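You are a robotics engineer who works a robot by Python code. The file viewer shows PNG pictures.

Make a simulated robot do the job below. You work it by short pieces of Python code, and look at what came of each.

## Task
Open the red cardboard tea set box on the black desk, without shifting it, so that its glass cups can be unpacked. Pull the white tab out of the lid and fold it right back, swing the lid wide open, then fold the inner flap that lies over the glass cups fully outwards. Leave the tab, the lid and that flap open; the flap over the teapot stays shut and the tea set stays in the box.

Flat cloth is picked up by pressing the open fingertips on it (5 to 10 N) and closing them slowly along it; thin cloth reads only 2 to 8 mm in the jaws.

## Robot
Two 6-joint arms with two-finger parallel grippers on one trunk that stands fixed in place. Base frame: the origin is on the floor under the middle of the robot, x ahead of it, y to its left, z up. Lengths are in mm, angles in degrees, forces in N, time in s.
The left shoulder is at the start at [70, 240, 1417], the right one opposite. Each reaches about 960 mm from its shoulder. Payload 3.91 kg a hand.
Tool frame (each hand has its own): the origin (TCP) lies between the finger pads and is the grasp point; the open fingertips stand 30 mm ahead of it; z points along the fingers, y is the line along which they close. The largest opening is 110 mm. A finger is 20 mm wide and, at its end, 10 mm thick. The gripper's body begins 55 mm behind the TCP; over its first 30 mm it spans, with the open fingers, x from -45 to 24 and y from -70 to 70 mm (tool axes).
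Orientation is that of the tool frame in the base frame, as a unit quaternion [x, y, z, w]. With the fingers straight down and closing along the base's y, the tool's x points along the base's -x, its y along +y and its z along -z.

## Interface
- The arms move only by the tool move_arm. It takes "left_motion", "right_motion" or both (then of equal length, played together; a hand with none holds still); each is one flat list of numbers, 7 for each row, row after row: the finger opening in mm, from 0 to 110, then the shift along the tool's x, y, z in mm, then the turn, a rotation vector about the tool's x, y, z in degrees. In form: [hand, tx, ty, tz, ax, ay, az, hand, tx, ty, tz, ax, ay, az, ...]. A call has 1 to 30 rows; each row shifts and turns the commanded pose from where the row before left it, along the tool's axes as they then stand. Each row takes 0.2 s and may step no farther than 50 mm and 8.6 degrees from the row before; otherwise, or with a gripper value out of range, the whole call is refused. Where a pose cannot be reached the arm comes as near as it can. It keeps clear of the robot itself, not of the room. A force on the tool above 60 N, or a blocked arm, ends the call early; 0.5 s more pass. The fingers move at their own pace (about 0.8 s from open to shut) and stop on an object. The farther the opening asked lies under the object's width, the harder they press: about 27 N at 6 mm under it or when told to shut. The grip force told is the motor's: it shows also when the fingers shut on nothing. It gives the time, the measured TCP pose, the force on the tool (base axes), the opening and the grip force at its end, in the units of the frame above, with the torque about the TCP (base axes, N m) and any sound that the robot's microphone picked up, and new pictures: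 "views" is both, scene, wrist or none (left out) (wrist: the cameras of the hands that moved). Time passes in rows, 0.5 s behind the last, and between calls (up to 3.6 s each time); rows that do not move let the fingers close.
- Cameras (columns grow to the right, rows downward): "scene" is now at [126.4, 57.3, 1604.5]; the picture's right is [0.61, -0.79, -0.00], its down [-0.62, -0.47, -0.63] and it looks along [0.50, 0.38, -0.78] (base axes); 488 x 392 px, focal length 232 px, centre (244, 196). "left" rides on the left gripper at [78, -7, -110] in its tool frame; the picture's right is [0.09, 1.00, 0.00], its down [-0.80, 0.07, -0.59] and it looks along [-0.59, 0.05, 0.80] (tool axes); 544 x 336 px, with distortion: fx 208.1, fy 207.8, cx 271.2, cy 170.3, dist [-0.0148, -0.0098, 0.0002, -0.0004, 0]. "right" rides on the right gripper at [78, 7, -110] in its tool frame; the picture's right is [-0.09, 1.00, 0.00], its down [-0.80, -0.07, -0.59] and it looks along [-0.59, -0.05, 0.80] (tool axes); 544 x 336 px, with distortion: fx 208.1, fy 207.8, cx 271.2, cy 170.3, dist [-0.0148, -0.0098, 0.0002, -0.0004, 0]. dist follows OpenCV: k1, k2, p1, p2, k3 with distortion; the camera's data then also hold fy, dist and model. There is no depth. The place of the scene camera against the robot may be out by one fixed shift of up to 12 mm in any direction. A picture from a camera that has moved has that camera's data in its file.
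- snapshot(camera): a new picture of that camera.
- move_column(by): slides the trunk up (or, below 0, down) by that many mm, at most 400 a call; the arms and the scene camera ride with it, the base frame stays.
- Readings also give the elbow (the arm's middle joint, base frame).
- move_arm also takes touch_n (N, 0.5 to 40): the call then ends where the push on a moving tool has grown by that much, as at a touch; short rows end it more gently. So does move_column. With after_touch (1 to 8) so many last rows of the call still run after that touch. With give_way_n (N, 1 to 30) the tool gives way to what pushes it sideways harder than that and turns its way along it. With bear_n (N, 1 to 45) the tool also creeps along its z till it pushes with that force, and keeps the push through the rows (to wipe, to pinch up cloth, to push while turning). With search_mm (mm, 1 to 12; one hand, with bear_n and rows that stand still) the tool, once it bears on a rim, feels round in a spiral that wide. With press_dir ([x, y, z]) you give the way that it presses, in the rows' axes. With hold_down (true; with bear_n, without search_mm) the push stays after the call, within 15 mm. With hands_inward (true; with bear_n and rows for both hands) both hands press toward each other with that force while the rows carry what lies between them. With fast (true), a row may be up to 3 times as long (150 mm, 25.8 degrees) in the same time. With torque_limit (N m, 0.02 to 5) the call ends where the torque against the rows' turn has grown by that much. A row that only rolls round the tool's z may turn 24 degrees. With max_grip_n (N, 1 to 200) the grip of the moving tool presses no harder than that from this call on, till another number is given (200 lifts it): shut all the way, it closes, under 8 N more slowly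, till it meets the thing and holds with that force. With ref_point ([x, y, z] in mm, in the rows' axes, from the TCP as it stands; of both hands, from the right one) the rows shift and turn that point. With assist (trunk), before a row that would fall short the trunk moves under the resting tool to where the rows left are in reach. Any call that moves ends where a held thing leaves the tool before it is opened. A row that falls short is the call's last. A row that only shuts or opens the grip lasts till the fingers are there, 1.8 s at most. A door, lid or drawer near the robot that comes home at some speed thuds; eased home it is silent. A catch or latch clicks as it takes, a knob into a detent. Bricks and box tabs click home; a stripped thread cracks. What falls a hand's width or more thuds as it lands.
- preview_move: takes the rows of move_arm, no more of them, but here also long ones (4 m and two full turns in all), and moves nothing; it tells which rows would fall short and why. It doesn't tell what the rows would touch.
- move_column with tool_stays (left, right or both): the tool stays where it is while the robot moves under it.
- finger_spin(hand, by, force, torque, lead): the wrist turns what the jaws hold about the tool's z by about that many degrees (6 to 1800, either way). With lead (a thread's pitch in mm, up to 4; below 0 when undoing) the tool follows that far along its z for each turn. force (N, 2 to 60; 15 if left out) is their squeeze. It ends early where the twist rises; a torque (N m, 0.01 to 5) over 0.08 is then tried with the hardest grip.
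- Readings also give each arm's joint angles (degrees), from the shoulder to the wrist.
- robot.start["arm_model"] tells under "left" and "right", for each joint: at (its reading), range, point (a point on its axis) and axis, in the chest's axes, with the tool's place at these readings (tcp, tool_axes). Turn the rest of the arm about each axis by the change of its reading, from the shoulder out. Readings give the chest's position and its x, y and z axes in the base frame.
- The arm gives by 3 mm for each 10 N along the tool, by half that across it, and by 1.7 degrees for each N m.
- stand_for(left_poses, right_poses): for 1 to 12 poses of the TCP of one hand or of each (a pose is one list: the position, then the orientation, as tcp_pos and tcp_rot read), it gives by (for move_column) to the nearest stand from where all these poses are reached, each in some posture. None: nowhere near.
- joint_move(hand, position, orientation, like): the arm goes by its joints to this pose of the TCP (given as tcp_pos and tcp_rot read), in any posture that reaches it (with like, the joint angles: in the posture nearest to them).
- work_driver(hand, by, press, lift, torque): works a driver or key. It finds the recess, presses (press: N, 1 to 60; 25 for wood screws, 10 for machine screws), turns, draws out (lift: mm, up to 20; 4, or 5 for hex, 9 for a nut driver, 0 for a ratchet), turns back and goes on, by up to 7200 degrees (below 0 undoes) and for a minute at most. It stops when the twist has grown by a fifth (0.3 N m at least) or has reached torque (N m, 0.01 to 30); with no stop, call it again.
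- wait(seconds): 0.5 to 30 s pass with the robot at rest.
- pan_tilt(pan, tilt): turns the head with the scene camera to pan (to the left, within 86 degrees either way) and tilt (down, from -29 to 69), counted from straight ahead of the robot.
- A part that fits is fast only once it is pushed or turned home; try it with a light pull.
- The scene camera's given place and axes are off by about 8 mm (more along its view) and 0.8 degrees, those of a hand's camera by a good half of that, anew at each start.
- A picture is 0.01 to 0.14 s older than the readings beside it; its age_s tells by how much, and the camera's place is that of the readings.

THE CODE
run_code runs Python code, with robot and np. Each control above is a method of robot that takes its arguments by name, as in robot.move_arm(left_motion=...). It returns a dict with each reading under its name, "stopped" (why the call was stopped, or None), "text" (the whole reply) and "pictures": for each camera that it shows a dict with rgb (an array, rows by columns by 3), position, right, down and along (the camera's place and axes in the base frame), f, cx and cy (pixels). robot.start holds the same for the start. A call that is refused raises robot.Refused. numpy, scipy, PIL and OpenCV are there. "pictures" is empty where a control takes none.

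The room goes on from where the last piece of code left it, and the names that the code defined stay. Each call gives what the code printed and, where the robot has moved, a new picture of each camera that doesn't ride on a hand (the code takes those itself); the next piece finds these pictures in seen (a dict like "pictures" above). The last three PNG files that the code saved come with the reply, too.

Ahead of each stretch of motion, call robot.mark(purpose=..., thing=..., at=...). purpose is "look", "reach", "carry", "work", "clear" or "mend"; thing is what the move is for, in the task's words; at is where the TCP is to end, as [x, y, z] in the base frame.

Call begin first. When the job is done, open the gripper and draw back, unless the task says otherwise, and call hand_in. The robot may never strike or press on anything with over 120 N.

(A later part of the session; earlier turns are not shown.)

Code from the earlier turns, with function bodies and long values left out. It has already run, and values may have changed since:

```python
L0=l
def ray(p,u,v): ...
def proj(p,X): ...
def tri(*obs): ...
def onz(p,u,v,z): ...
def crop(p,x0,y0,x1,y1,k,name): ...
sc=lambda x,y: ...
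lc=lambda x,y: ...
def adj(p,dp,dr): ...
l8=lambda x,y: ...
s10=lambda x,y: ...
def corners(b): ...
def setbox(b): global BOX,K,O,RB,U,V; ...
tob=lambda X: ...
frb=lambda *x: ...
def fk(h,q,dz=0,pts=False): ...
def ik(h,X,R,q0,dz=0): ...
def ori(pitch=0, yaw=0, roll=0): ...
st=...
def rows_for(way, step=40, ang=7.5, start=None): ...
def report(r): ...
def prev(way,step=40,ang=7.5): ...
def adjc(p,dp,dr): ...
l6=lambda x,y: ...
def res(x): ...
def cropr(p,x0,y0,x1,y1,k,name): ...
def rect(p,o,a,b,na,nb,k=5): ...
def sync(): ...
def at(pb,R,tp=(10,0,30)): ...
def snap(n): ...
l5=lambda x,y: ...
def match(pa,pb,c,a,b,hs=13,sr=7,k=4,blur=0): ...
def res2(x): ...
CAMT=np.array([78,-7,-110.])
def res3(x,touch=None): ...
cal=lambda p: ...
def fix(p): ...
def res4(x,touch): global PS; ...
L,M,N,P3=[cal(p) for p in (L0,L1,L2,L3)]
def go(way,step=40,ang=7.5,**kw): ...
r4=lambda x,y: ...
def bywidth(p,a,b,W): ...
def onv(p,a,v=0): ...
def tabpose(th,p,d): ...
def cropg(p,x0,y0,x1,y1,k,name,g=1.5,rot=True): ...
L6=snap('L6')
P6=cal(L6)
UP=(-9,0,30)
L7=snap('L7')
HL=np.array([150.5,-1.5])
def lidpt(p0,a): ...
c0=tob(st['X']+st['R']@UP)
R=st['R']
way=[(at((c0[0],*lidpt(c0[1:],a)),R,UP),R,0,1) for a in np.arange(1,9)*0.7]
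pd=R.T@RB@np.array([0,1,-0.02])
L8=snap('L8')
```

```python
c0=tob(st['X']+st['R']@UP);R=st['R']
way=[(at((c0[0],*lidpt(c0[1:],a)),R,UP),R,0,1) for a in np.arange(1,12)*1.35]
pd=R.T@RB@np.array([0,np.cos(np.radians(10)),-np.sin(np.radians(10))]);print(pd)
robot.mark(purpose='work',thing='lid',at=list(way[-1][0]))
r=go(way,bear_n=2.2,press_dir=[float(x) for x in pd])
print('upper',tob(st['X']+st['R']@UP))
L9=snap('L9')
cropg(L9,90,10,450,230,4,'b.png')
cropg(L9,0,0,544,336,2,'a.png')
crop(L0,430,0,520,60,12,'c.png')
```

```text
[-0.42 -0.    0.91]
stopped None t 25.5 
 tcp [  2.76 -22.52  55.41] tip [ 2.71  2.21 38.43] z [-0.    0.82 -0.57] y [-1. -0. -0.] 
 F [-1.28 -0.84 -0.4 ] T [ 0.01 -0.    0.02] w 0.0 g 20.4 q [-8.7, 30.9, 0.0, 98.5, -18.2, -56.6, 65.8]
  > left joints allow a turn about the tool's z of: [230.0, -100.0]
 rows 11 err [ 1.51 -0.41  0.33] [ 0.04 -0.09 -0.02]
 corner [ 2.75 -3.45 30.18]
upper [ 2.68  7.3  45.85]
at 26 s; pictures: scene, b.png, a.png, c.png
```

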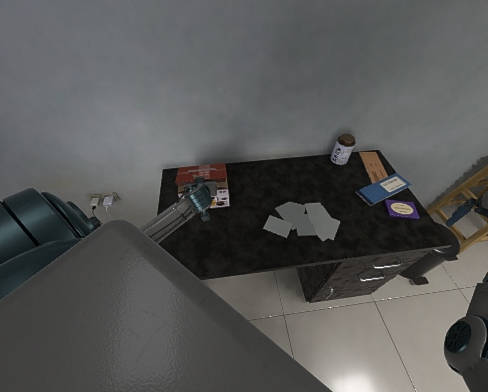

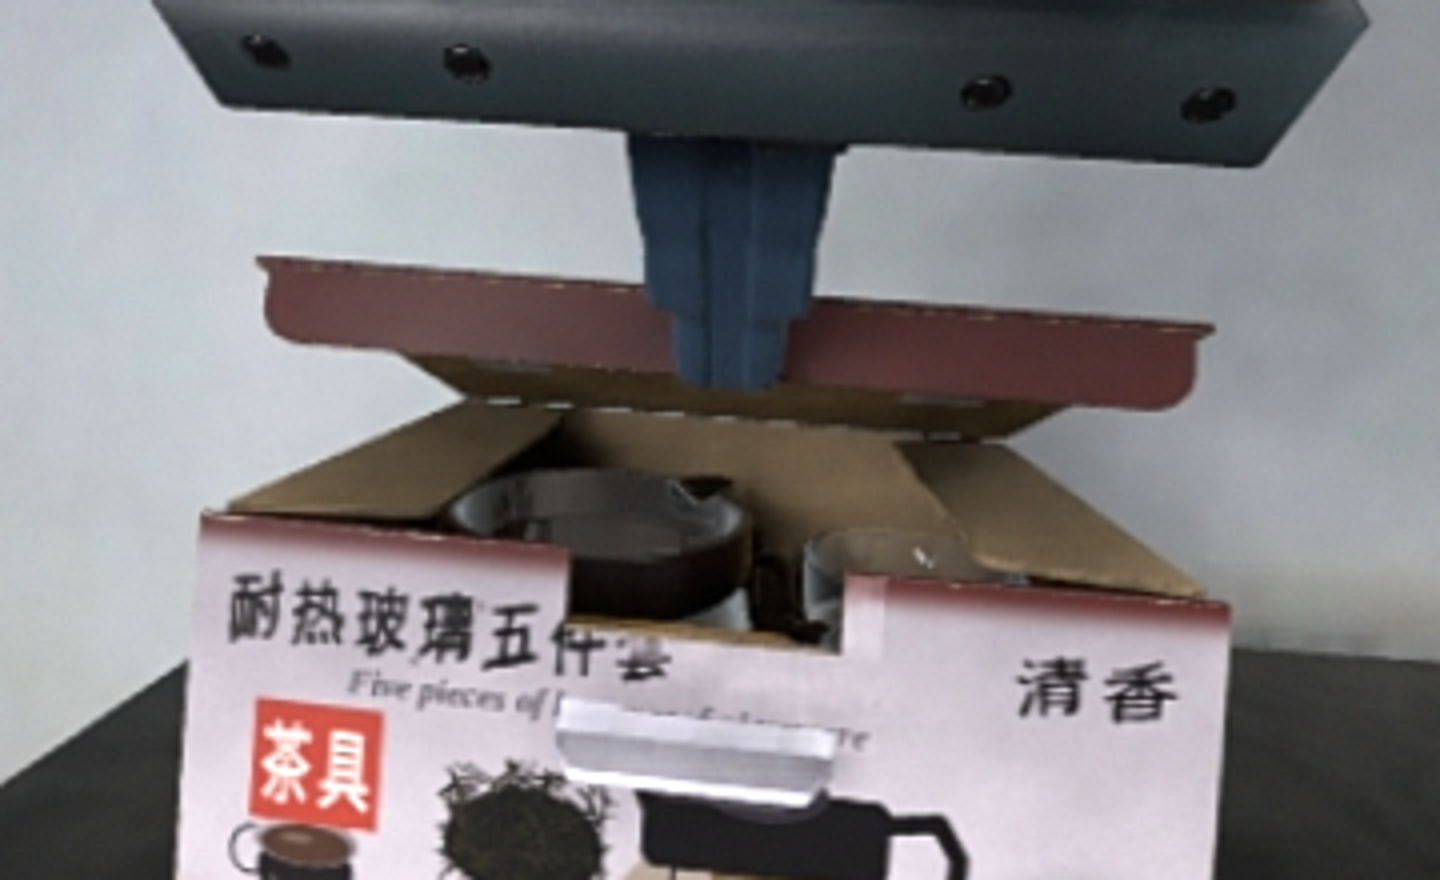

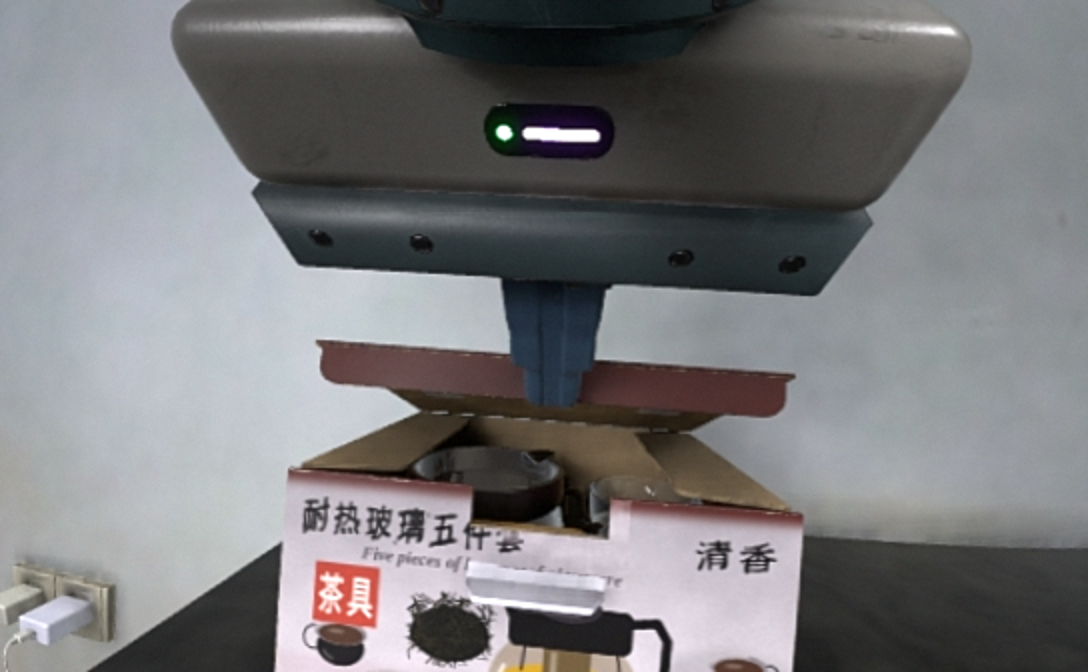

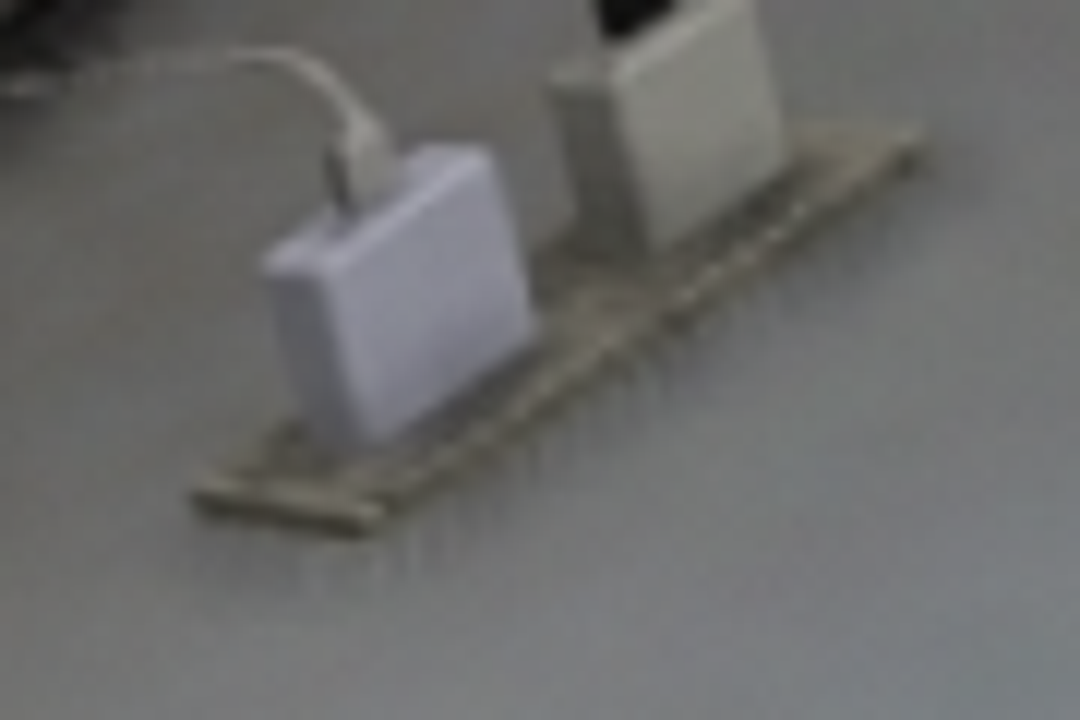

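```python
P9=cal(L9);r2=lambda x,y:(544-x/2-.5,336-y/2-.5)
c12=lambda x,y:(430+x/12-.5,y/12-.5)
for n,o in [('sock TR',[(P9,*r2(114,586)),(L,*c12(372,530)),(M,942/2,343/2),(N,*r2(193,347))]),('sock BR',[(P9,*r2(111,640)),(L,*c12(192,505)),(N,*r2(216,381))]),('sock TL',[(P9,*r2(16,563)),(L,*c12(925,150)),(N,*r2(97,341))])]:
    X,e=tri(*o[:2]);print(n,tob(X),e,tob(tri(o[0],o[1],o[-1])[0]))
print('desk back',tob(onz(P9,*r2(900,541),O[2]-124)),tob(onz(N,*r2(900,313),O[2]-124)))
print('lid edge',bywidth(P9,r4(255,257),r4(1217,325),203.5),'hinge',bywidth(P9,r4(468,398),r4(1005,439),203.5))
print('lip',onv(P9,r4(600,365),3),onv(P9,r4(900,390),3))
print('wall',onv(P9,r4(201,513),-1),onv(P9,r4(1231,604),-1))
def lidway(spec,u=0):
    way=[]
    for b,rr,p,n in spec:
        R=ori(p);way.append((at((u,HL[0]-rr*np.cos(np.radians(b)),HL[1]+rr*np.sin(np.radians(b))),R,UP),R,0,n))
    return way
spec=[(20,126,70,2),(30,121,70,2),(45,114,70,3),(60,110,68,3),(75,108,65,3),(90,106,62,3),(105,104,58,3),(120,102,54,3),(135,100,50,3),(150,100,46,3),(165,100,42,3),(175,100,40,3)]
q=st['q']
for s_,w in zip(spec,lidway(spec)):
    q,e=ik('left',w[0],w[1],q);print(s_,q,round(e,1),'cam',tob(w[0]+w[1]@CAMT))
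```

```text
sock TR [-515.85  288.32 -269.1 ] [0.9354967482875924, 0.935496748287545] [-515.17  287.99 -266.84]
sock BR [-512.43  284.76 -333.22] [0.7109423953911279, 0.7109423953910455] [-511.96  284.18 -331.45]
sock TL [-659.45  280.93 -263.18] [1.6604700102640852, 1.6604700102640395] [-658.34  280.18 -260.95]
desk back [ 369.74  293.56 -124.  ] [ 349.91  278.65 -124.  ]
lid edge (array([-101.28,    8.78,   50.08]), array([102.22,   8.78,  50.17])) hinge (array([-100.81,  150.64,   -1.51]), array([102.69, 150.8 ,  -0.61]))
lip [-22.15   3.    33.32] [38.42  3.   32.98]
wall [-101.95   -1.     -3.  ] [102.38  -1.    -2.26]
(20, 126, 70, 2) [ -7.22  26.88   0.    88.93 -42.84 -44.83  81.3 ] 0.0 cam [   7.   -129.21    7.72]
(30, 121, 70, 2) [ -6.16  28.71   0.    89.81 -39.45 -45.86  79.06] 0.0 cam [   7.   -115.6    25.13]
(45, 114, 70, 3) [ -3.8   31.07   0.    89.26 -35.32 -46.33  76.49] 0.0 cam [  7.   -91.42  45.24]
(60, 110, 68, 3) [ -0.78  33.46   0.    87.93 -28.37 -47.03  71.83] 0.0 cam [  7.   -66.9   65.54]
(75, 108, 65, 3) [  2.96  35.4    0.    85.23 -20.73 -47.53  66.27] 0.0 cam [  7.   -41.1   83.14]
(90, 106, 62, 3) [  7.31  36.37   0.    80.63 -14.39 -47.05  60.79] 0.0 cam [  7.   -13.96  93.41]
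(105, 104, 58, 3) [ 12.27  36.69   0.    74.55  -7.73 -46.58  54.19] 0.0 cam [ 7.   12.59 99.36]
(120, 102, 54, 3) [ 17.48  36.31   0.    67.11  -2.38 -45.61  47.72] 0.0 cam [ 7.   37.1  98.74]
(135, 100, 50, 3) [ 22.76  35.5    0.    58.61   1.86 -44.22  41.54] 0.0 cam [ 7.   58.04 92.56]
(150, 100, 46, 3) [ 28.41  34.52   0.    48.82   5.28 -42.33  35.46] 0.0 cam [ 7.   75.96 83.17]
(165, 100, 42, 3) [ 34.45  33.42   0.    37.53   7.91 -39.63  29.59] 0.0 cam [ 7.   88.76 70.21]
(175, 100, 40, 3) [ 38.55  32.64   0.    29.16   8.77 -36.61  26.32] 0.0 cam [ 7.   93.48 58.54]
at 26 s; pictures: none, as the robot has not moved
```

```python
way=[]
for v,z,p,n in [(1,45,57,1),(-5,36,62,1),(-3,27,67,1),(8,23,70,1),(22,22,70,1)]:
    R=ori(p);way.append((at((1,v,z),R,UP),R,0,n))
robot.mark(purpose='reach',thing='lid',at=list(way[-1][0]))
r=go(way,touch_n=2.5)
print('upper',tob(st['X']+st['R']@UP))
L10=snap('L10')
cropg(L10,90,10,450,230,4,'b.png')
```

```text
stopped None t 28.4 
 tcp [-0.29 -7.1  23.81] tip [-0.34 21.08 13.5 ] z [-0.    0.94 -0.34] y [-1. -0.  0.] 
 F [-0.64 -0.35 -0.6 ] T [ 0.01  0.02 -0.02] w 0.0 g 20.0 q [-8.0, 25.2, 0.0, 87.6, -46.3, -43.8, 83.6]
  > left joints allow a turn about the tool's z of: [250.0, -90.0]
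 rows 5 err [-1.29  2.17  0.  ] [0.11 0.26 0.01]
 corner [-0.38 17.64  4.11]
upper [-0.3  24.17 21.95]
at 28 s; pictures: scene, b.png
```

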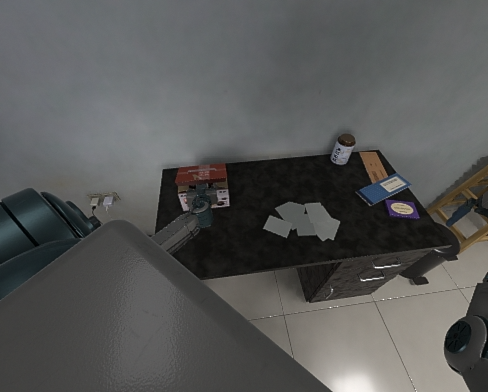

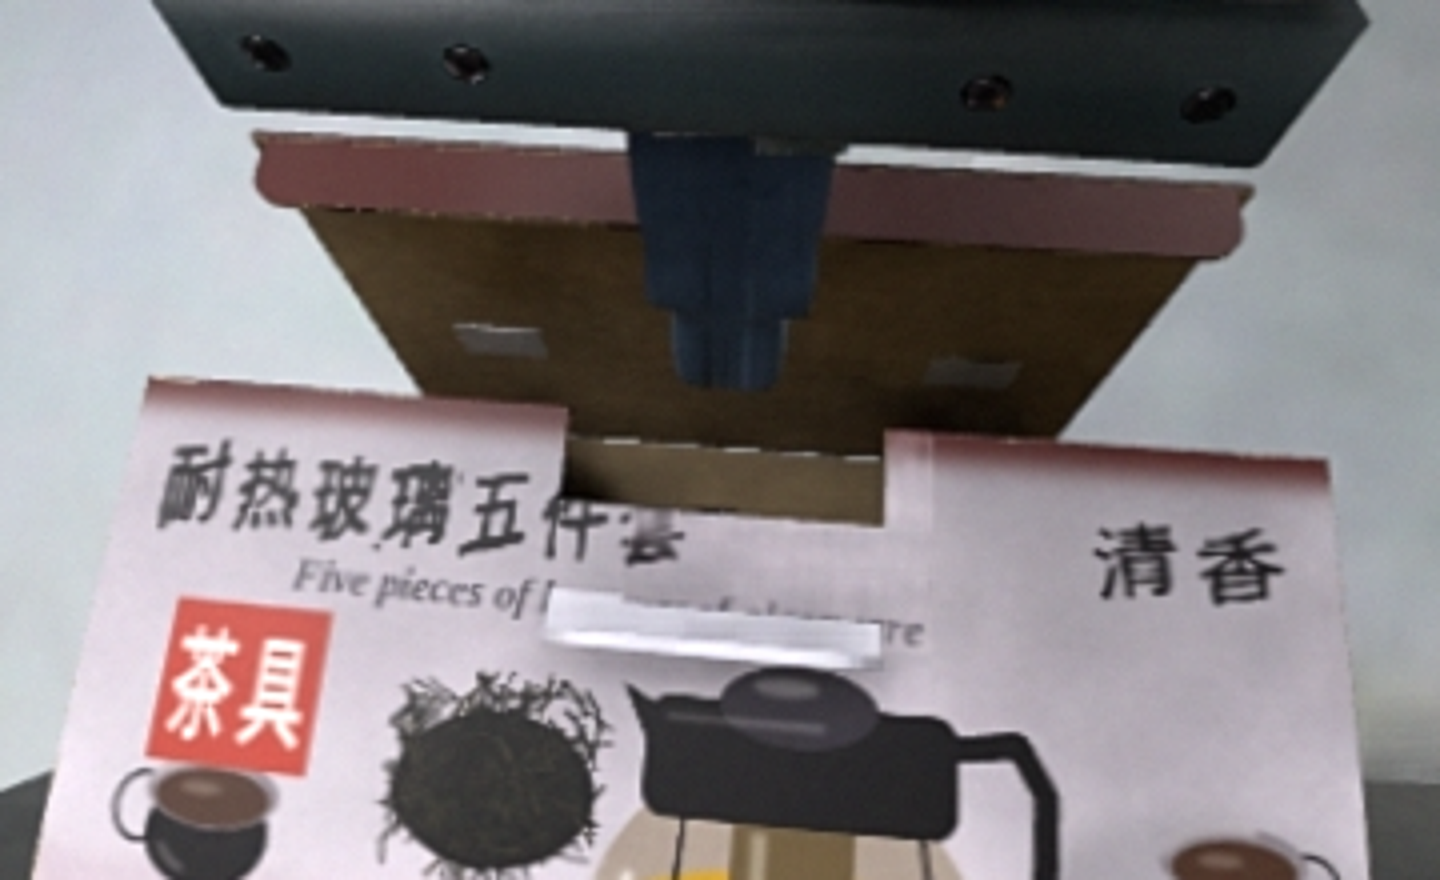

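```python
spec=[(20,125,70,2),(30,121,70,2),(38,117,70,2),(46,114,70,2),(54,112,69,2),(62,110,68,2),(70,109,66,2),(78,108,64,2),(86,107,62,2),(94,106,60,3)]
way=lidway(spec)
robot.mark(purpose='work',thing='lid',at=list(way[-1][0]))
r=go(way,touch_n=3)
print('upper',tob(st['X']+st['R']@UP))
L11=snap('L11')
cropg(L11,70,0,470,230,4,'b.png')
crop(robot.snapshot(camera='scene')['pictures']['scene'],160,120,260,230,9,'a.png')
```

```text
stopped stopped in row 6 (left hand): the force on the tool changed by as much as was asked; the commanded pose now lies on the row's line, as far along as the tool got t 31.4 
 tcp [-0.47 17.65 68.71] tip [-0.63 45.82 58.39] z [-0.01  0.94 -0.34] y [-1. -0.  0.] 
 F [ 0.21 -0.07  0.4 ] T [ 0.01 -0.01  0.01] w 0.0 g 19.7 q [-6.4, 29.4, 0.0, 91.2, -38.2, -46.9, 78.1]
  > left joints allow a turn about the tool's z of: [250.0, -90.0]
  > stopped in row 6 (left hand): the force on the tool changed by as much as was asked; the commanded pose now lies on the row's line, as far along as the tool got
 rows 21 err [  -0.47 -109.76  -42.74] [ 7.19 -6.79  0.22]
 corner [-0.65 42.38 49.  ]
upper [-0.61 48.92 66.84]
at 31 s; pictures: scene, b.png, a.png
```

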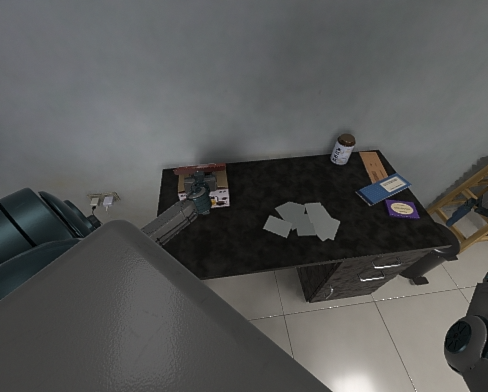

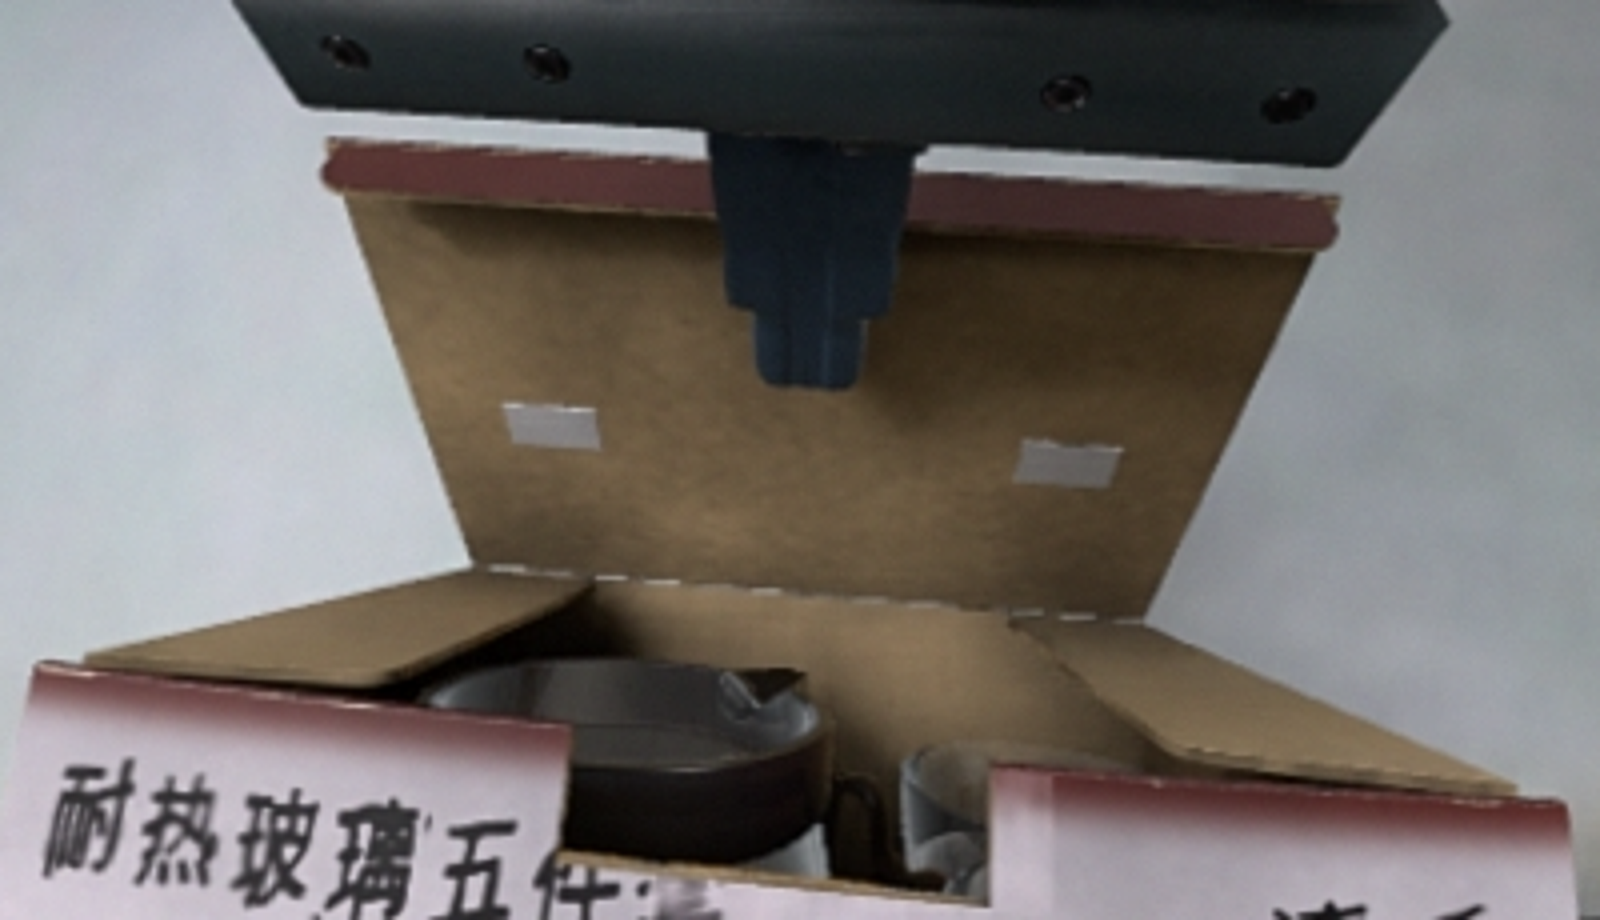

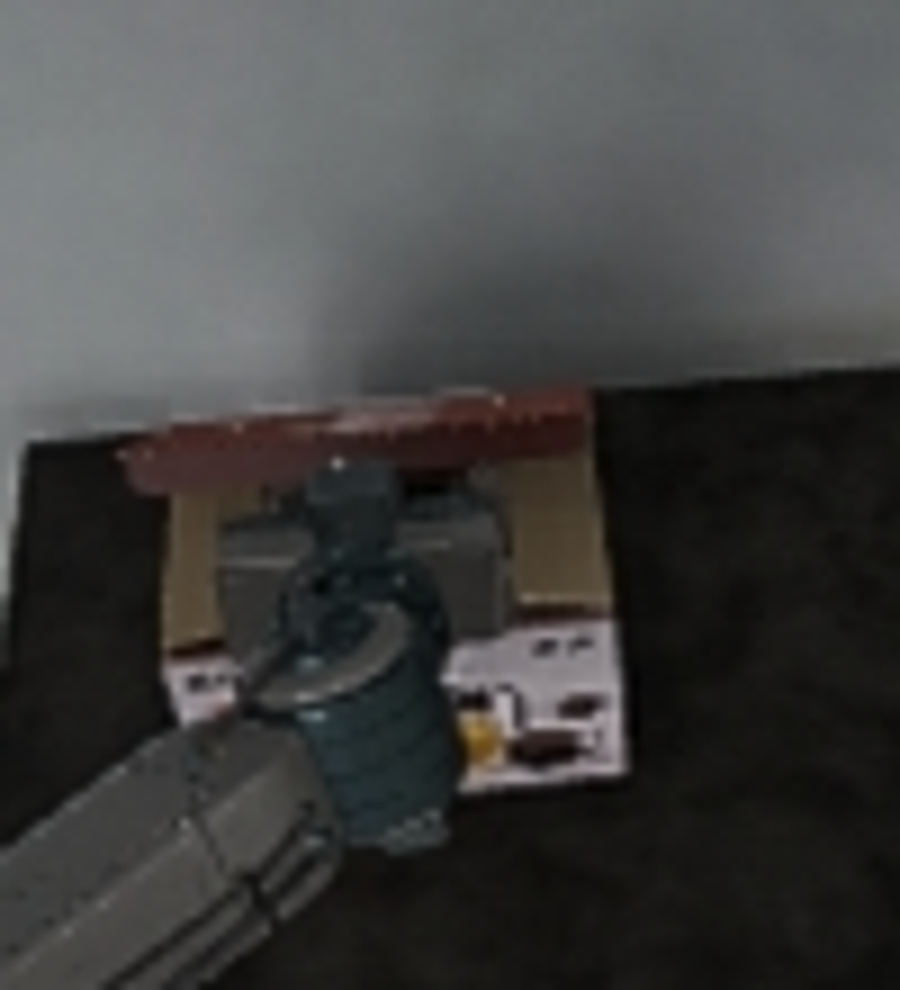

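```python
P11=cal(L11);r4b=lambda x,y:(470-x/4-.5,230-y/4-.5)
e=bywidth(P11,r4b(326,139),r4b(1342,198),203.5);print('lid edge',e,np.degrees(np.arctan2(e[0][2]-HL[1],HL[0]-e[0][1])))
print('hinge',bywidth(P11,r4b(470,566),r4b(1147,620),203.5))
print('wall',bywidth(P11,r4b(34,661),r4b(1566,801),204.5))
print('right flap',[tob(onz(P11,*r4b(*a),O[2]-2.5)) for a in [(1008,618),(1147,622),(1170,752),(1518,787)]])
print('left flap',[tob(onz(P11,*r4b(*a),O[2]-2.5)) for a in [(596,580),(470,568),(385,680),(85,655)]])
for n,a,b in [('Rback',(1008,618),(891,441)),('Rfront',(1172,752),(980,562)),('Lback',(596,580),(567,409)),('Lfront',(385,682),(432,517))]:
    X,e_=tri((P11,*r4b(*a)),(P9,*r4(*b)));print(n,tob(X),e_)
lip0=lidpt((3,33.1),-20.0);print(lip0)
for a in (38,39,40,41,42): print(a,st['R'].T@(frb(0,*lidpt(lip0,a))-st['X']))
```

```text
lid edge (array([-101.94,   32.88,   92.07]), array([101.56,  33.05,  91.64])) 38.501538369414526
hinge (array([-101.96,  146.84,   -0.62]), array([101.54, 147.  ,   0.83]))
wall (array([-102.73,   -0.51,   -1.81]), array([101.77,  -0.27,  -0.89]))
right flap [array([ 62.53, 153.45,  -2.5 ]), array([110.14, 171.42,  -2.5 ]), array([58.63, 17.73, -2.5 ]), array([104.46,  11.66,  -2.5 ])]
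left flap [array([-65.02, 157.4 ,  -2.5 ]), array([-106.28,  157.77,   -2.5 ]), array([-58.79,  15.25,  -2.5 ]), array([-102.95,    8.7 ,   -2.5 ])]
Rback [ 55.34 116.84   1.79] [0.2759979630364262, 0.2759979630363191]
Rfront [59.04 16.29 -2.91] [0.9404396772235828, 0.9404396772236047]
Lback [-57.36 129.19   1.07] [0.4209964568373101, 0.4209964568372303]
Lfront [-56.84  10.1   -2.11] [0.7514329466092056, 0.751432946609139]
[  0.06 -19.43]
38 [-8.89 -0.45  0.21]
39 [-11.49  -0.45   0.74]
40 [-14.07  -0.45   1.32]
41 [-16.64  -0.45   1.94]
42 [-19.2   -0.44   2.6 ]
at 31 s; pictures: none, as the robot has not moved
```

```python
way=[]
for a,s_ in [(43,28),(48,26.5),(53,25.5),(58,25)]:
    R=ori(70);way.append((at((0,*lidpt(lip0,a)),R,(-10,0,30-s_)),R,0,2))
c=tob(way[-1][0]+way[-1][1]@UP)[1:]-HL;print(np.hypot(*c),np.degrees(np.arctan2(c[1],-c[0])))
way+=lidway([(64,128,69,2),(72,128,67,2),(80,127,65,2),(88,127,63,2),(96,126,61,3)])
robot.mark(purpose='work',thing='lid',at=list(way[-1][0]))
r=go(way,touch_n=3)
print('upper',tob(st['X']+st['R']@UP))
L12=snap('L12')
cropg(L12,70,0,470,230,4,'b.png')
crop(robot.snapshot(camera='scene')['pictures']['scene'],160,120,260,230,9,'a.png')
```

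```text
130.16525830006898 56.53357427985571
stopped None t 37.5 
 tcp [  0.78 135.38 129.11] tip [  0.95 161.69 114.68] z [ 0.01  0.88 -0.48] y [-1.    0.01 -0.  ] 
 F [ 0.07 -0.35  0.7 ] T [0.01 0.01 0.01] w 0.0 g 20.4 q [8.7, 38.1, 0.0, 81.3, -10.5, -48.5, 58.2]
  > left joints allow a turn about the tool's z of: [230.0, -110.0]
 rows 19 err [ 0.78  2.31 -1.37] [ 0.12 -0.24 -0.32]
 corner [  0.93 156.88 105.91]
upper [  0.96 166.01 122.57]
at 38 s; pictures: scene, b.png, a.png
```

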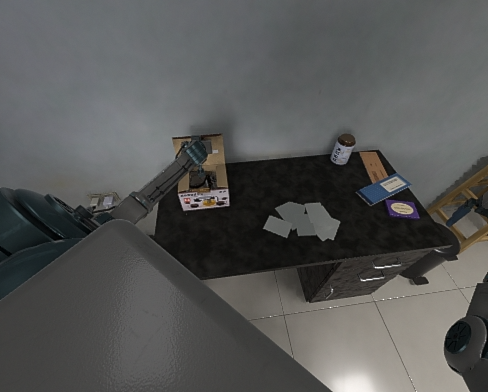

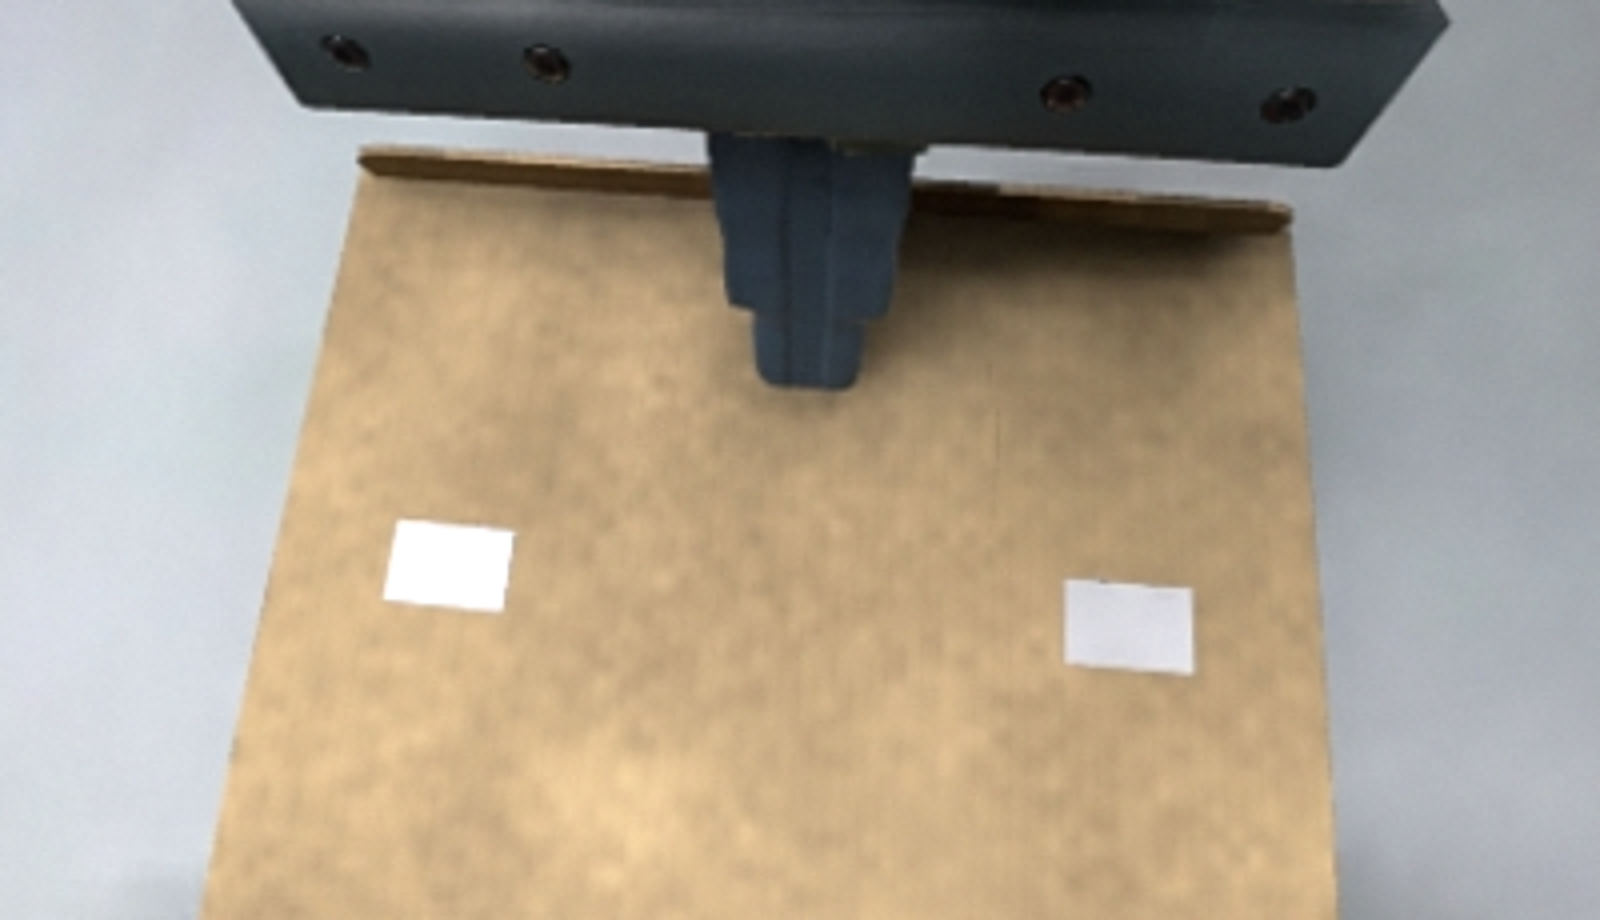

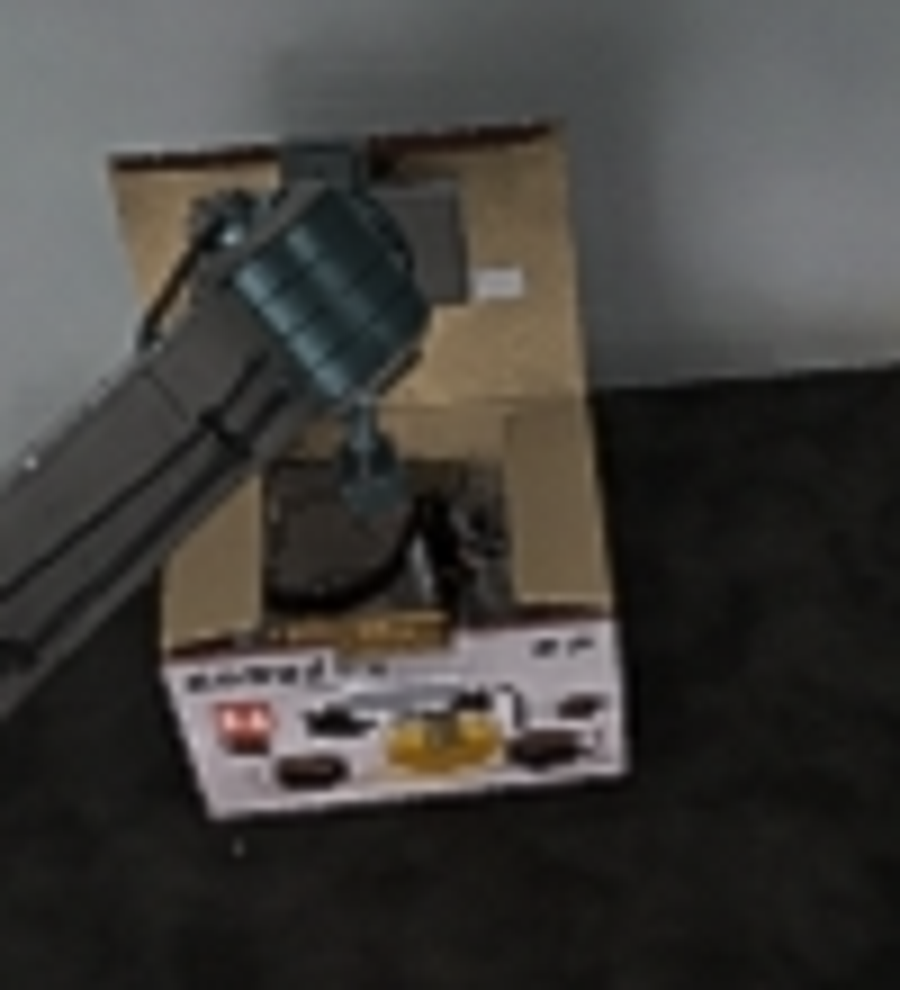

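```python
way=lidway([(104,125,59,5),(111,124,57,5),(118,124,55,5),(125,123,53,5),(132,123,51,5),(139,123,49,5)])
prev(way)
robot.mark(purpose='work',thing='lid',at=list(way[-1][0]))
r=go(way,touch_n=1.8)
print('upper',tob(st['X']+st['R']@UP))
L13=snap('L13')
cropg(L13,0,0,544,336,3,'b.png',1.2)
S13=robot.snapshot(camera='scene')['pictures']['scene'];crop(S13,160,120,260,230,9,'a.png')
```

```text
30 every row is in reach
stopped None t 44.0 
 tcp [  0.18 214.79  90.41] tip [  0.2  237.48  70.77] z [ 0.    0.76 -0.65] y [-1. -0. -0.] 
 F [ 0.07  0.35 -0.5 ] T [-0.01  0.02  0.02] w 0.0 g 20.4 q [26.1, 36.1, 0.0, 55.5, 4.1, -44.3, 38.3]
  > left joints allow a turn about the tool's z of: [210.0, -130.0]
 rows 30 err [ 0.18  0.01 -1.68] [-0.03 -0.2   0.1 ]
 corner [  0.23 230.93  63.21]
upper [  0.17 243.37  77.58]
at 44 s; pictures: scene, b.png, a.png
```

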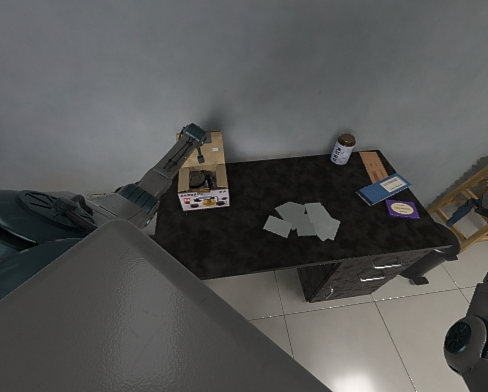

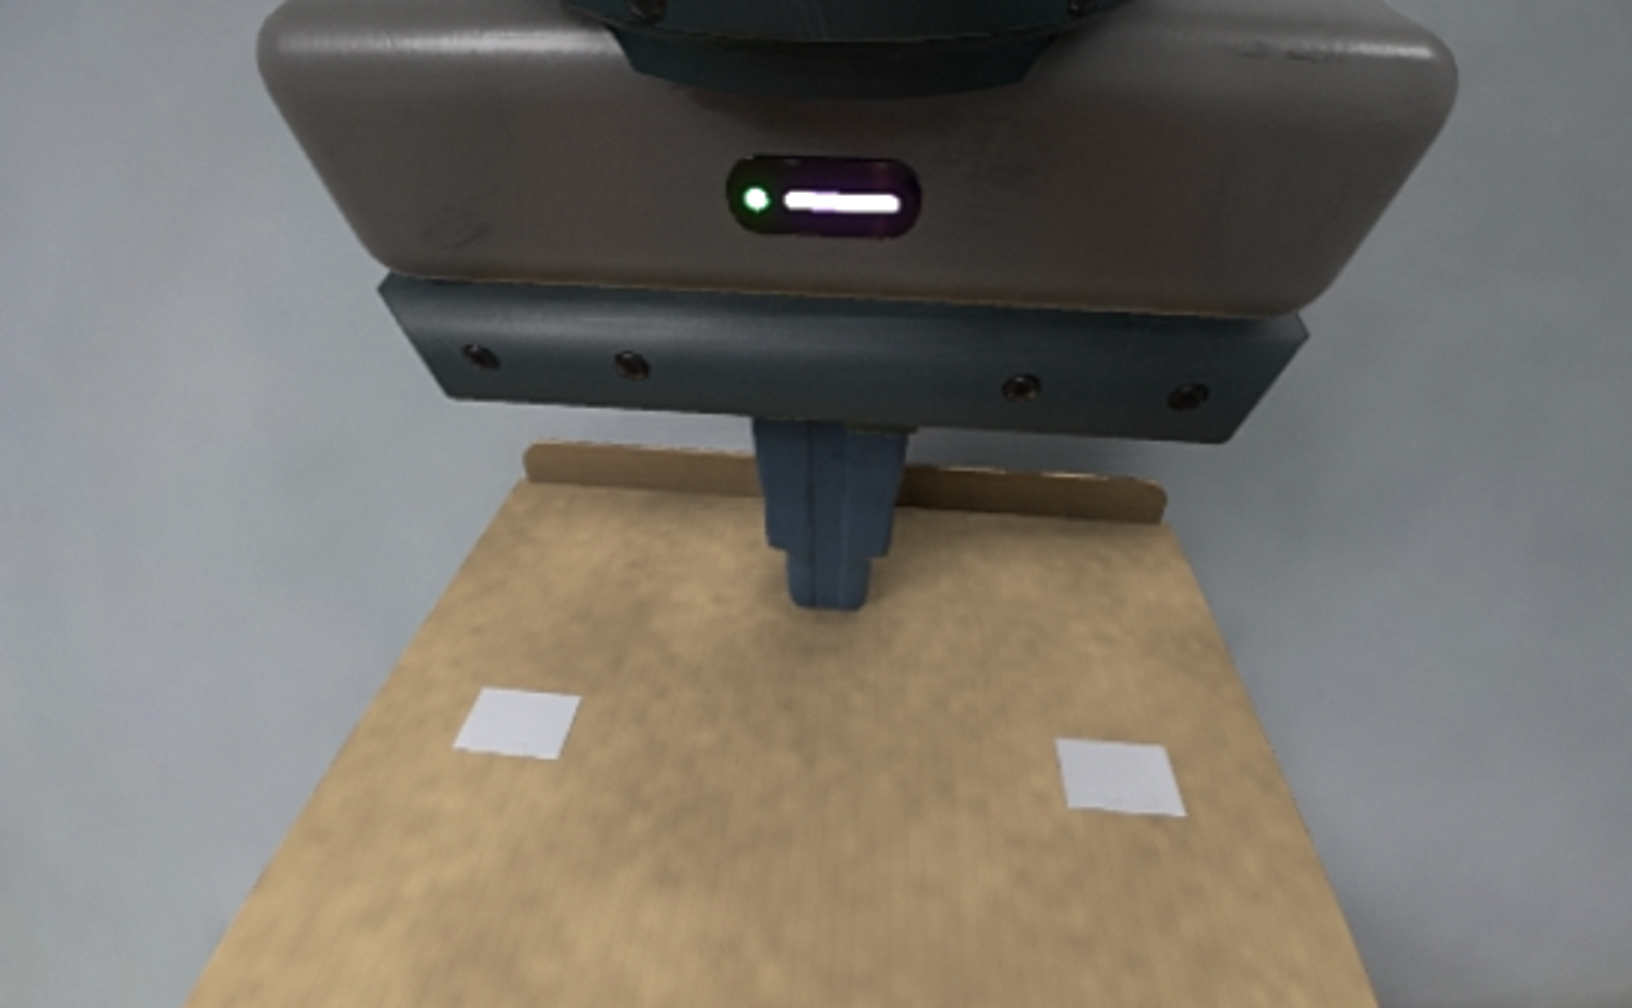

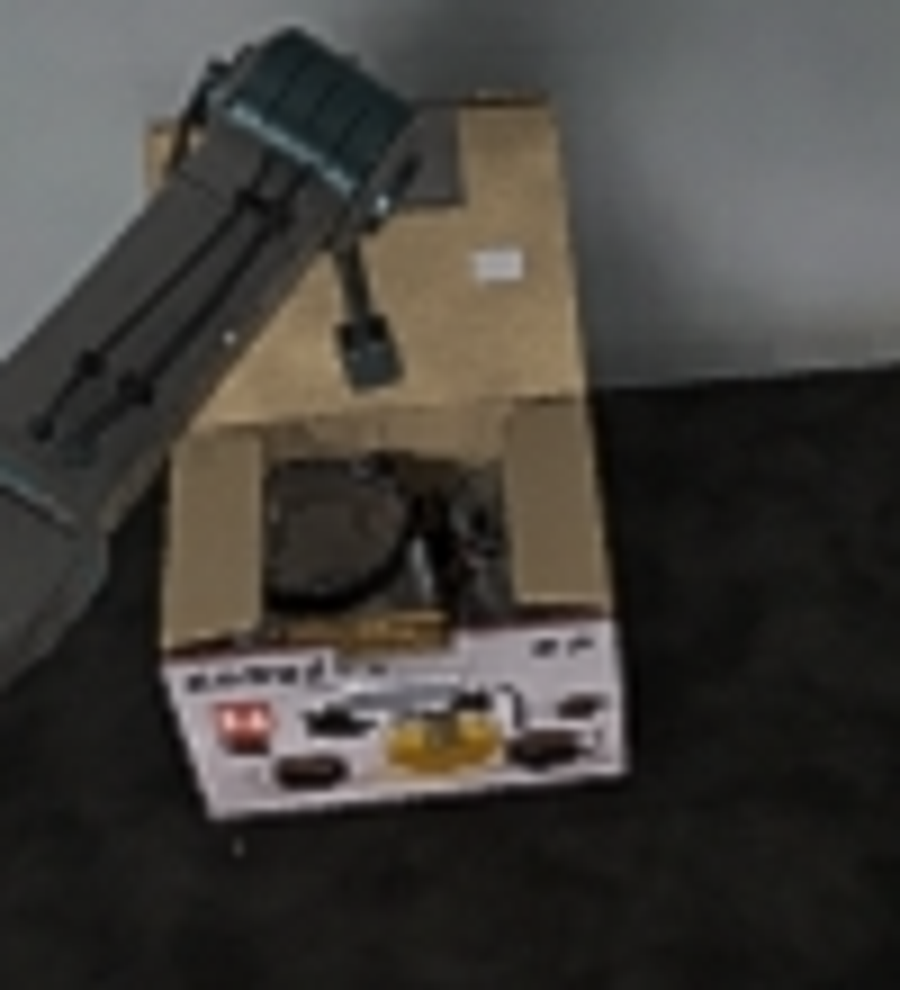

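```python
way=lidway([(144,122,47,5),(149,122,45,5),(154,122,43,6),(159,122,42,6),(164,122,41,6)])
prev(way)
print('cam',tob(way[-1][0]+way[-1][1]@CAMT))
robot.mark(purpose='work',thing='lid',at=list(way[-1][0]))
r=go(way,touch_n=1.5)
print('upper',tob(st['X']+st['R']@UP))
L14=snap('L14')
cropg(L14,0,0,544,336,3,'b.png',1.2)
S14=robot.snapshot(camera='scene')['pictures']['scene'];crop(S14,160,120,260,230,9,'a.png')
```

```text
28 every row is in reach
cam [  7.   110.27  80.71]
stopped stopped in row 10 (left hand): the force on the tool changed by as much as was asked; the commanded pose now lies on the row's line, as far along as the tool got t 46.5 
 tcp [  0.71 222.64  80.21] tip [  0.73 243.93  59.08] z [ 0.    0.71 -0.7 ] y [-1.  0.  0.] 
 F [-0.14 -0.14  0.3 ] T [-0.01 -0.01 -0.03] w 0.0 g 19.6 q [30.1, 35.5, 0.0, 49.0, 7.2, -44.4, 33.3]
  > left joints allow a turn about the tool's z of: [200.0, -140.0]
  > stopped in row 10 (left hand): the force on the tool changed by as much as was asked; the commanded pose now lies on the row's line, as far along as the tool got
 rows 28 err [  0.71 -18.66  31.34] [ 3.04 -2.93 -0.13]
 corner [  0.71 236.89  51.98]
upper [  0.75 250.27  65.46]
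at 47 s; pictures: scene, b.png, a.png
```

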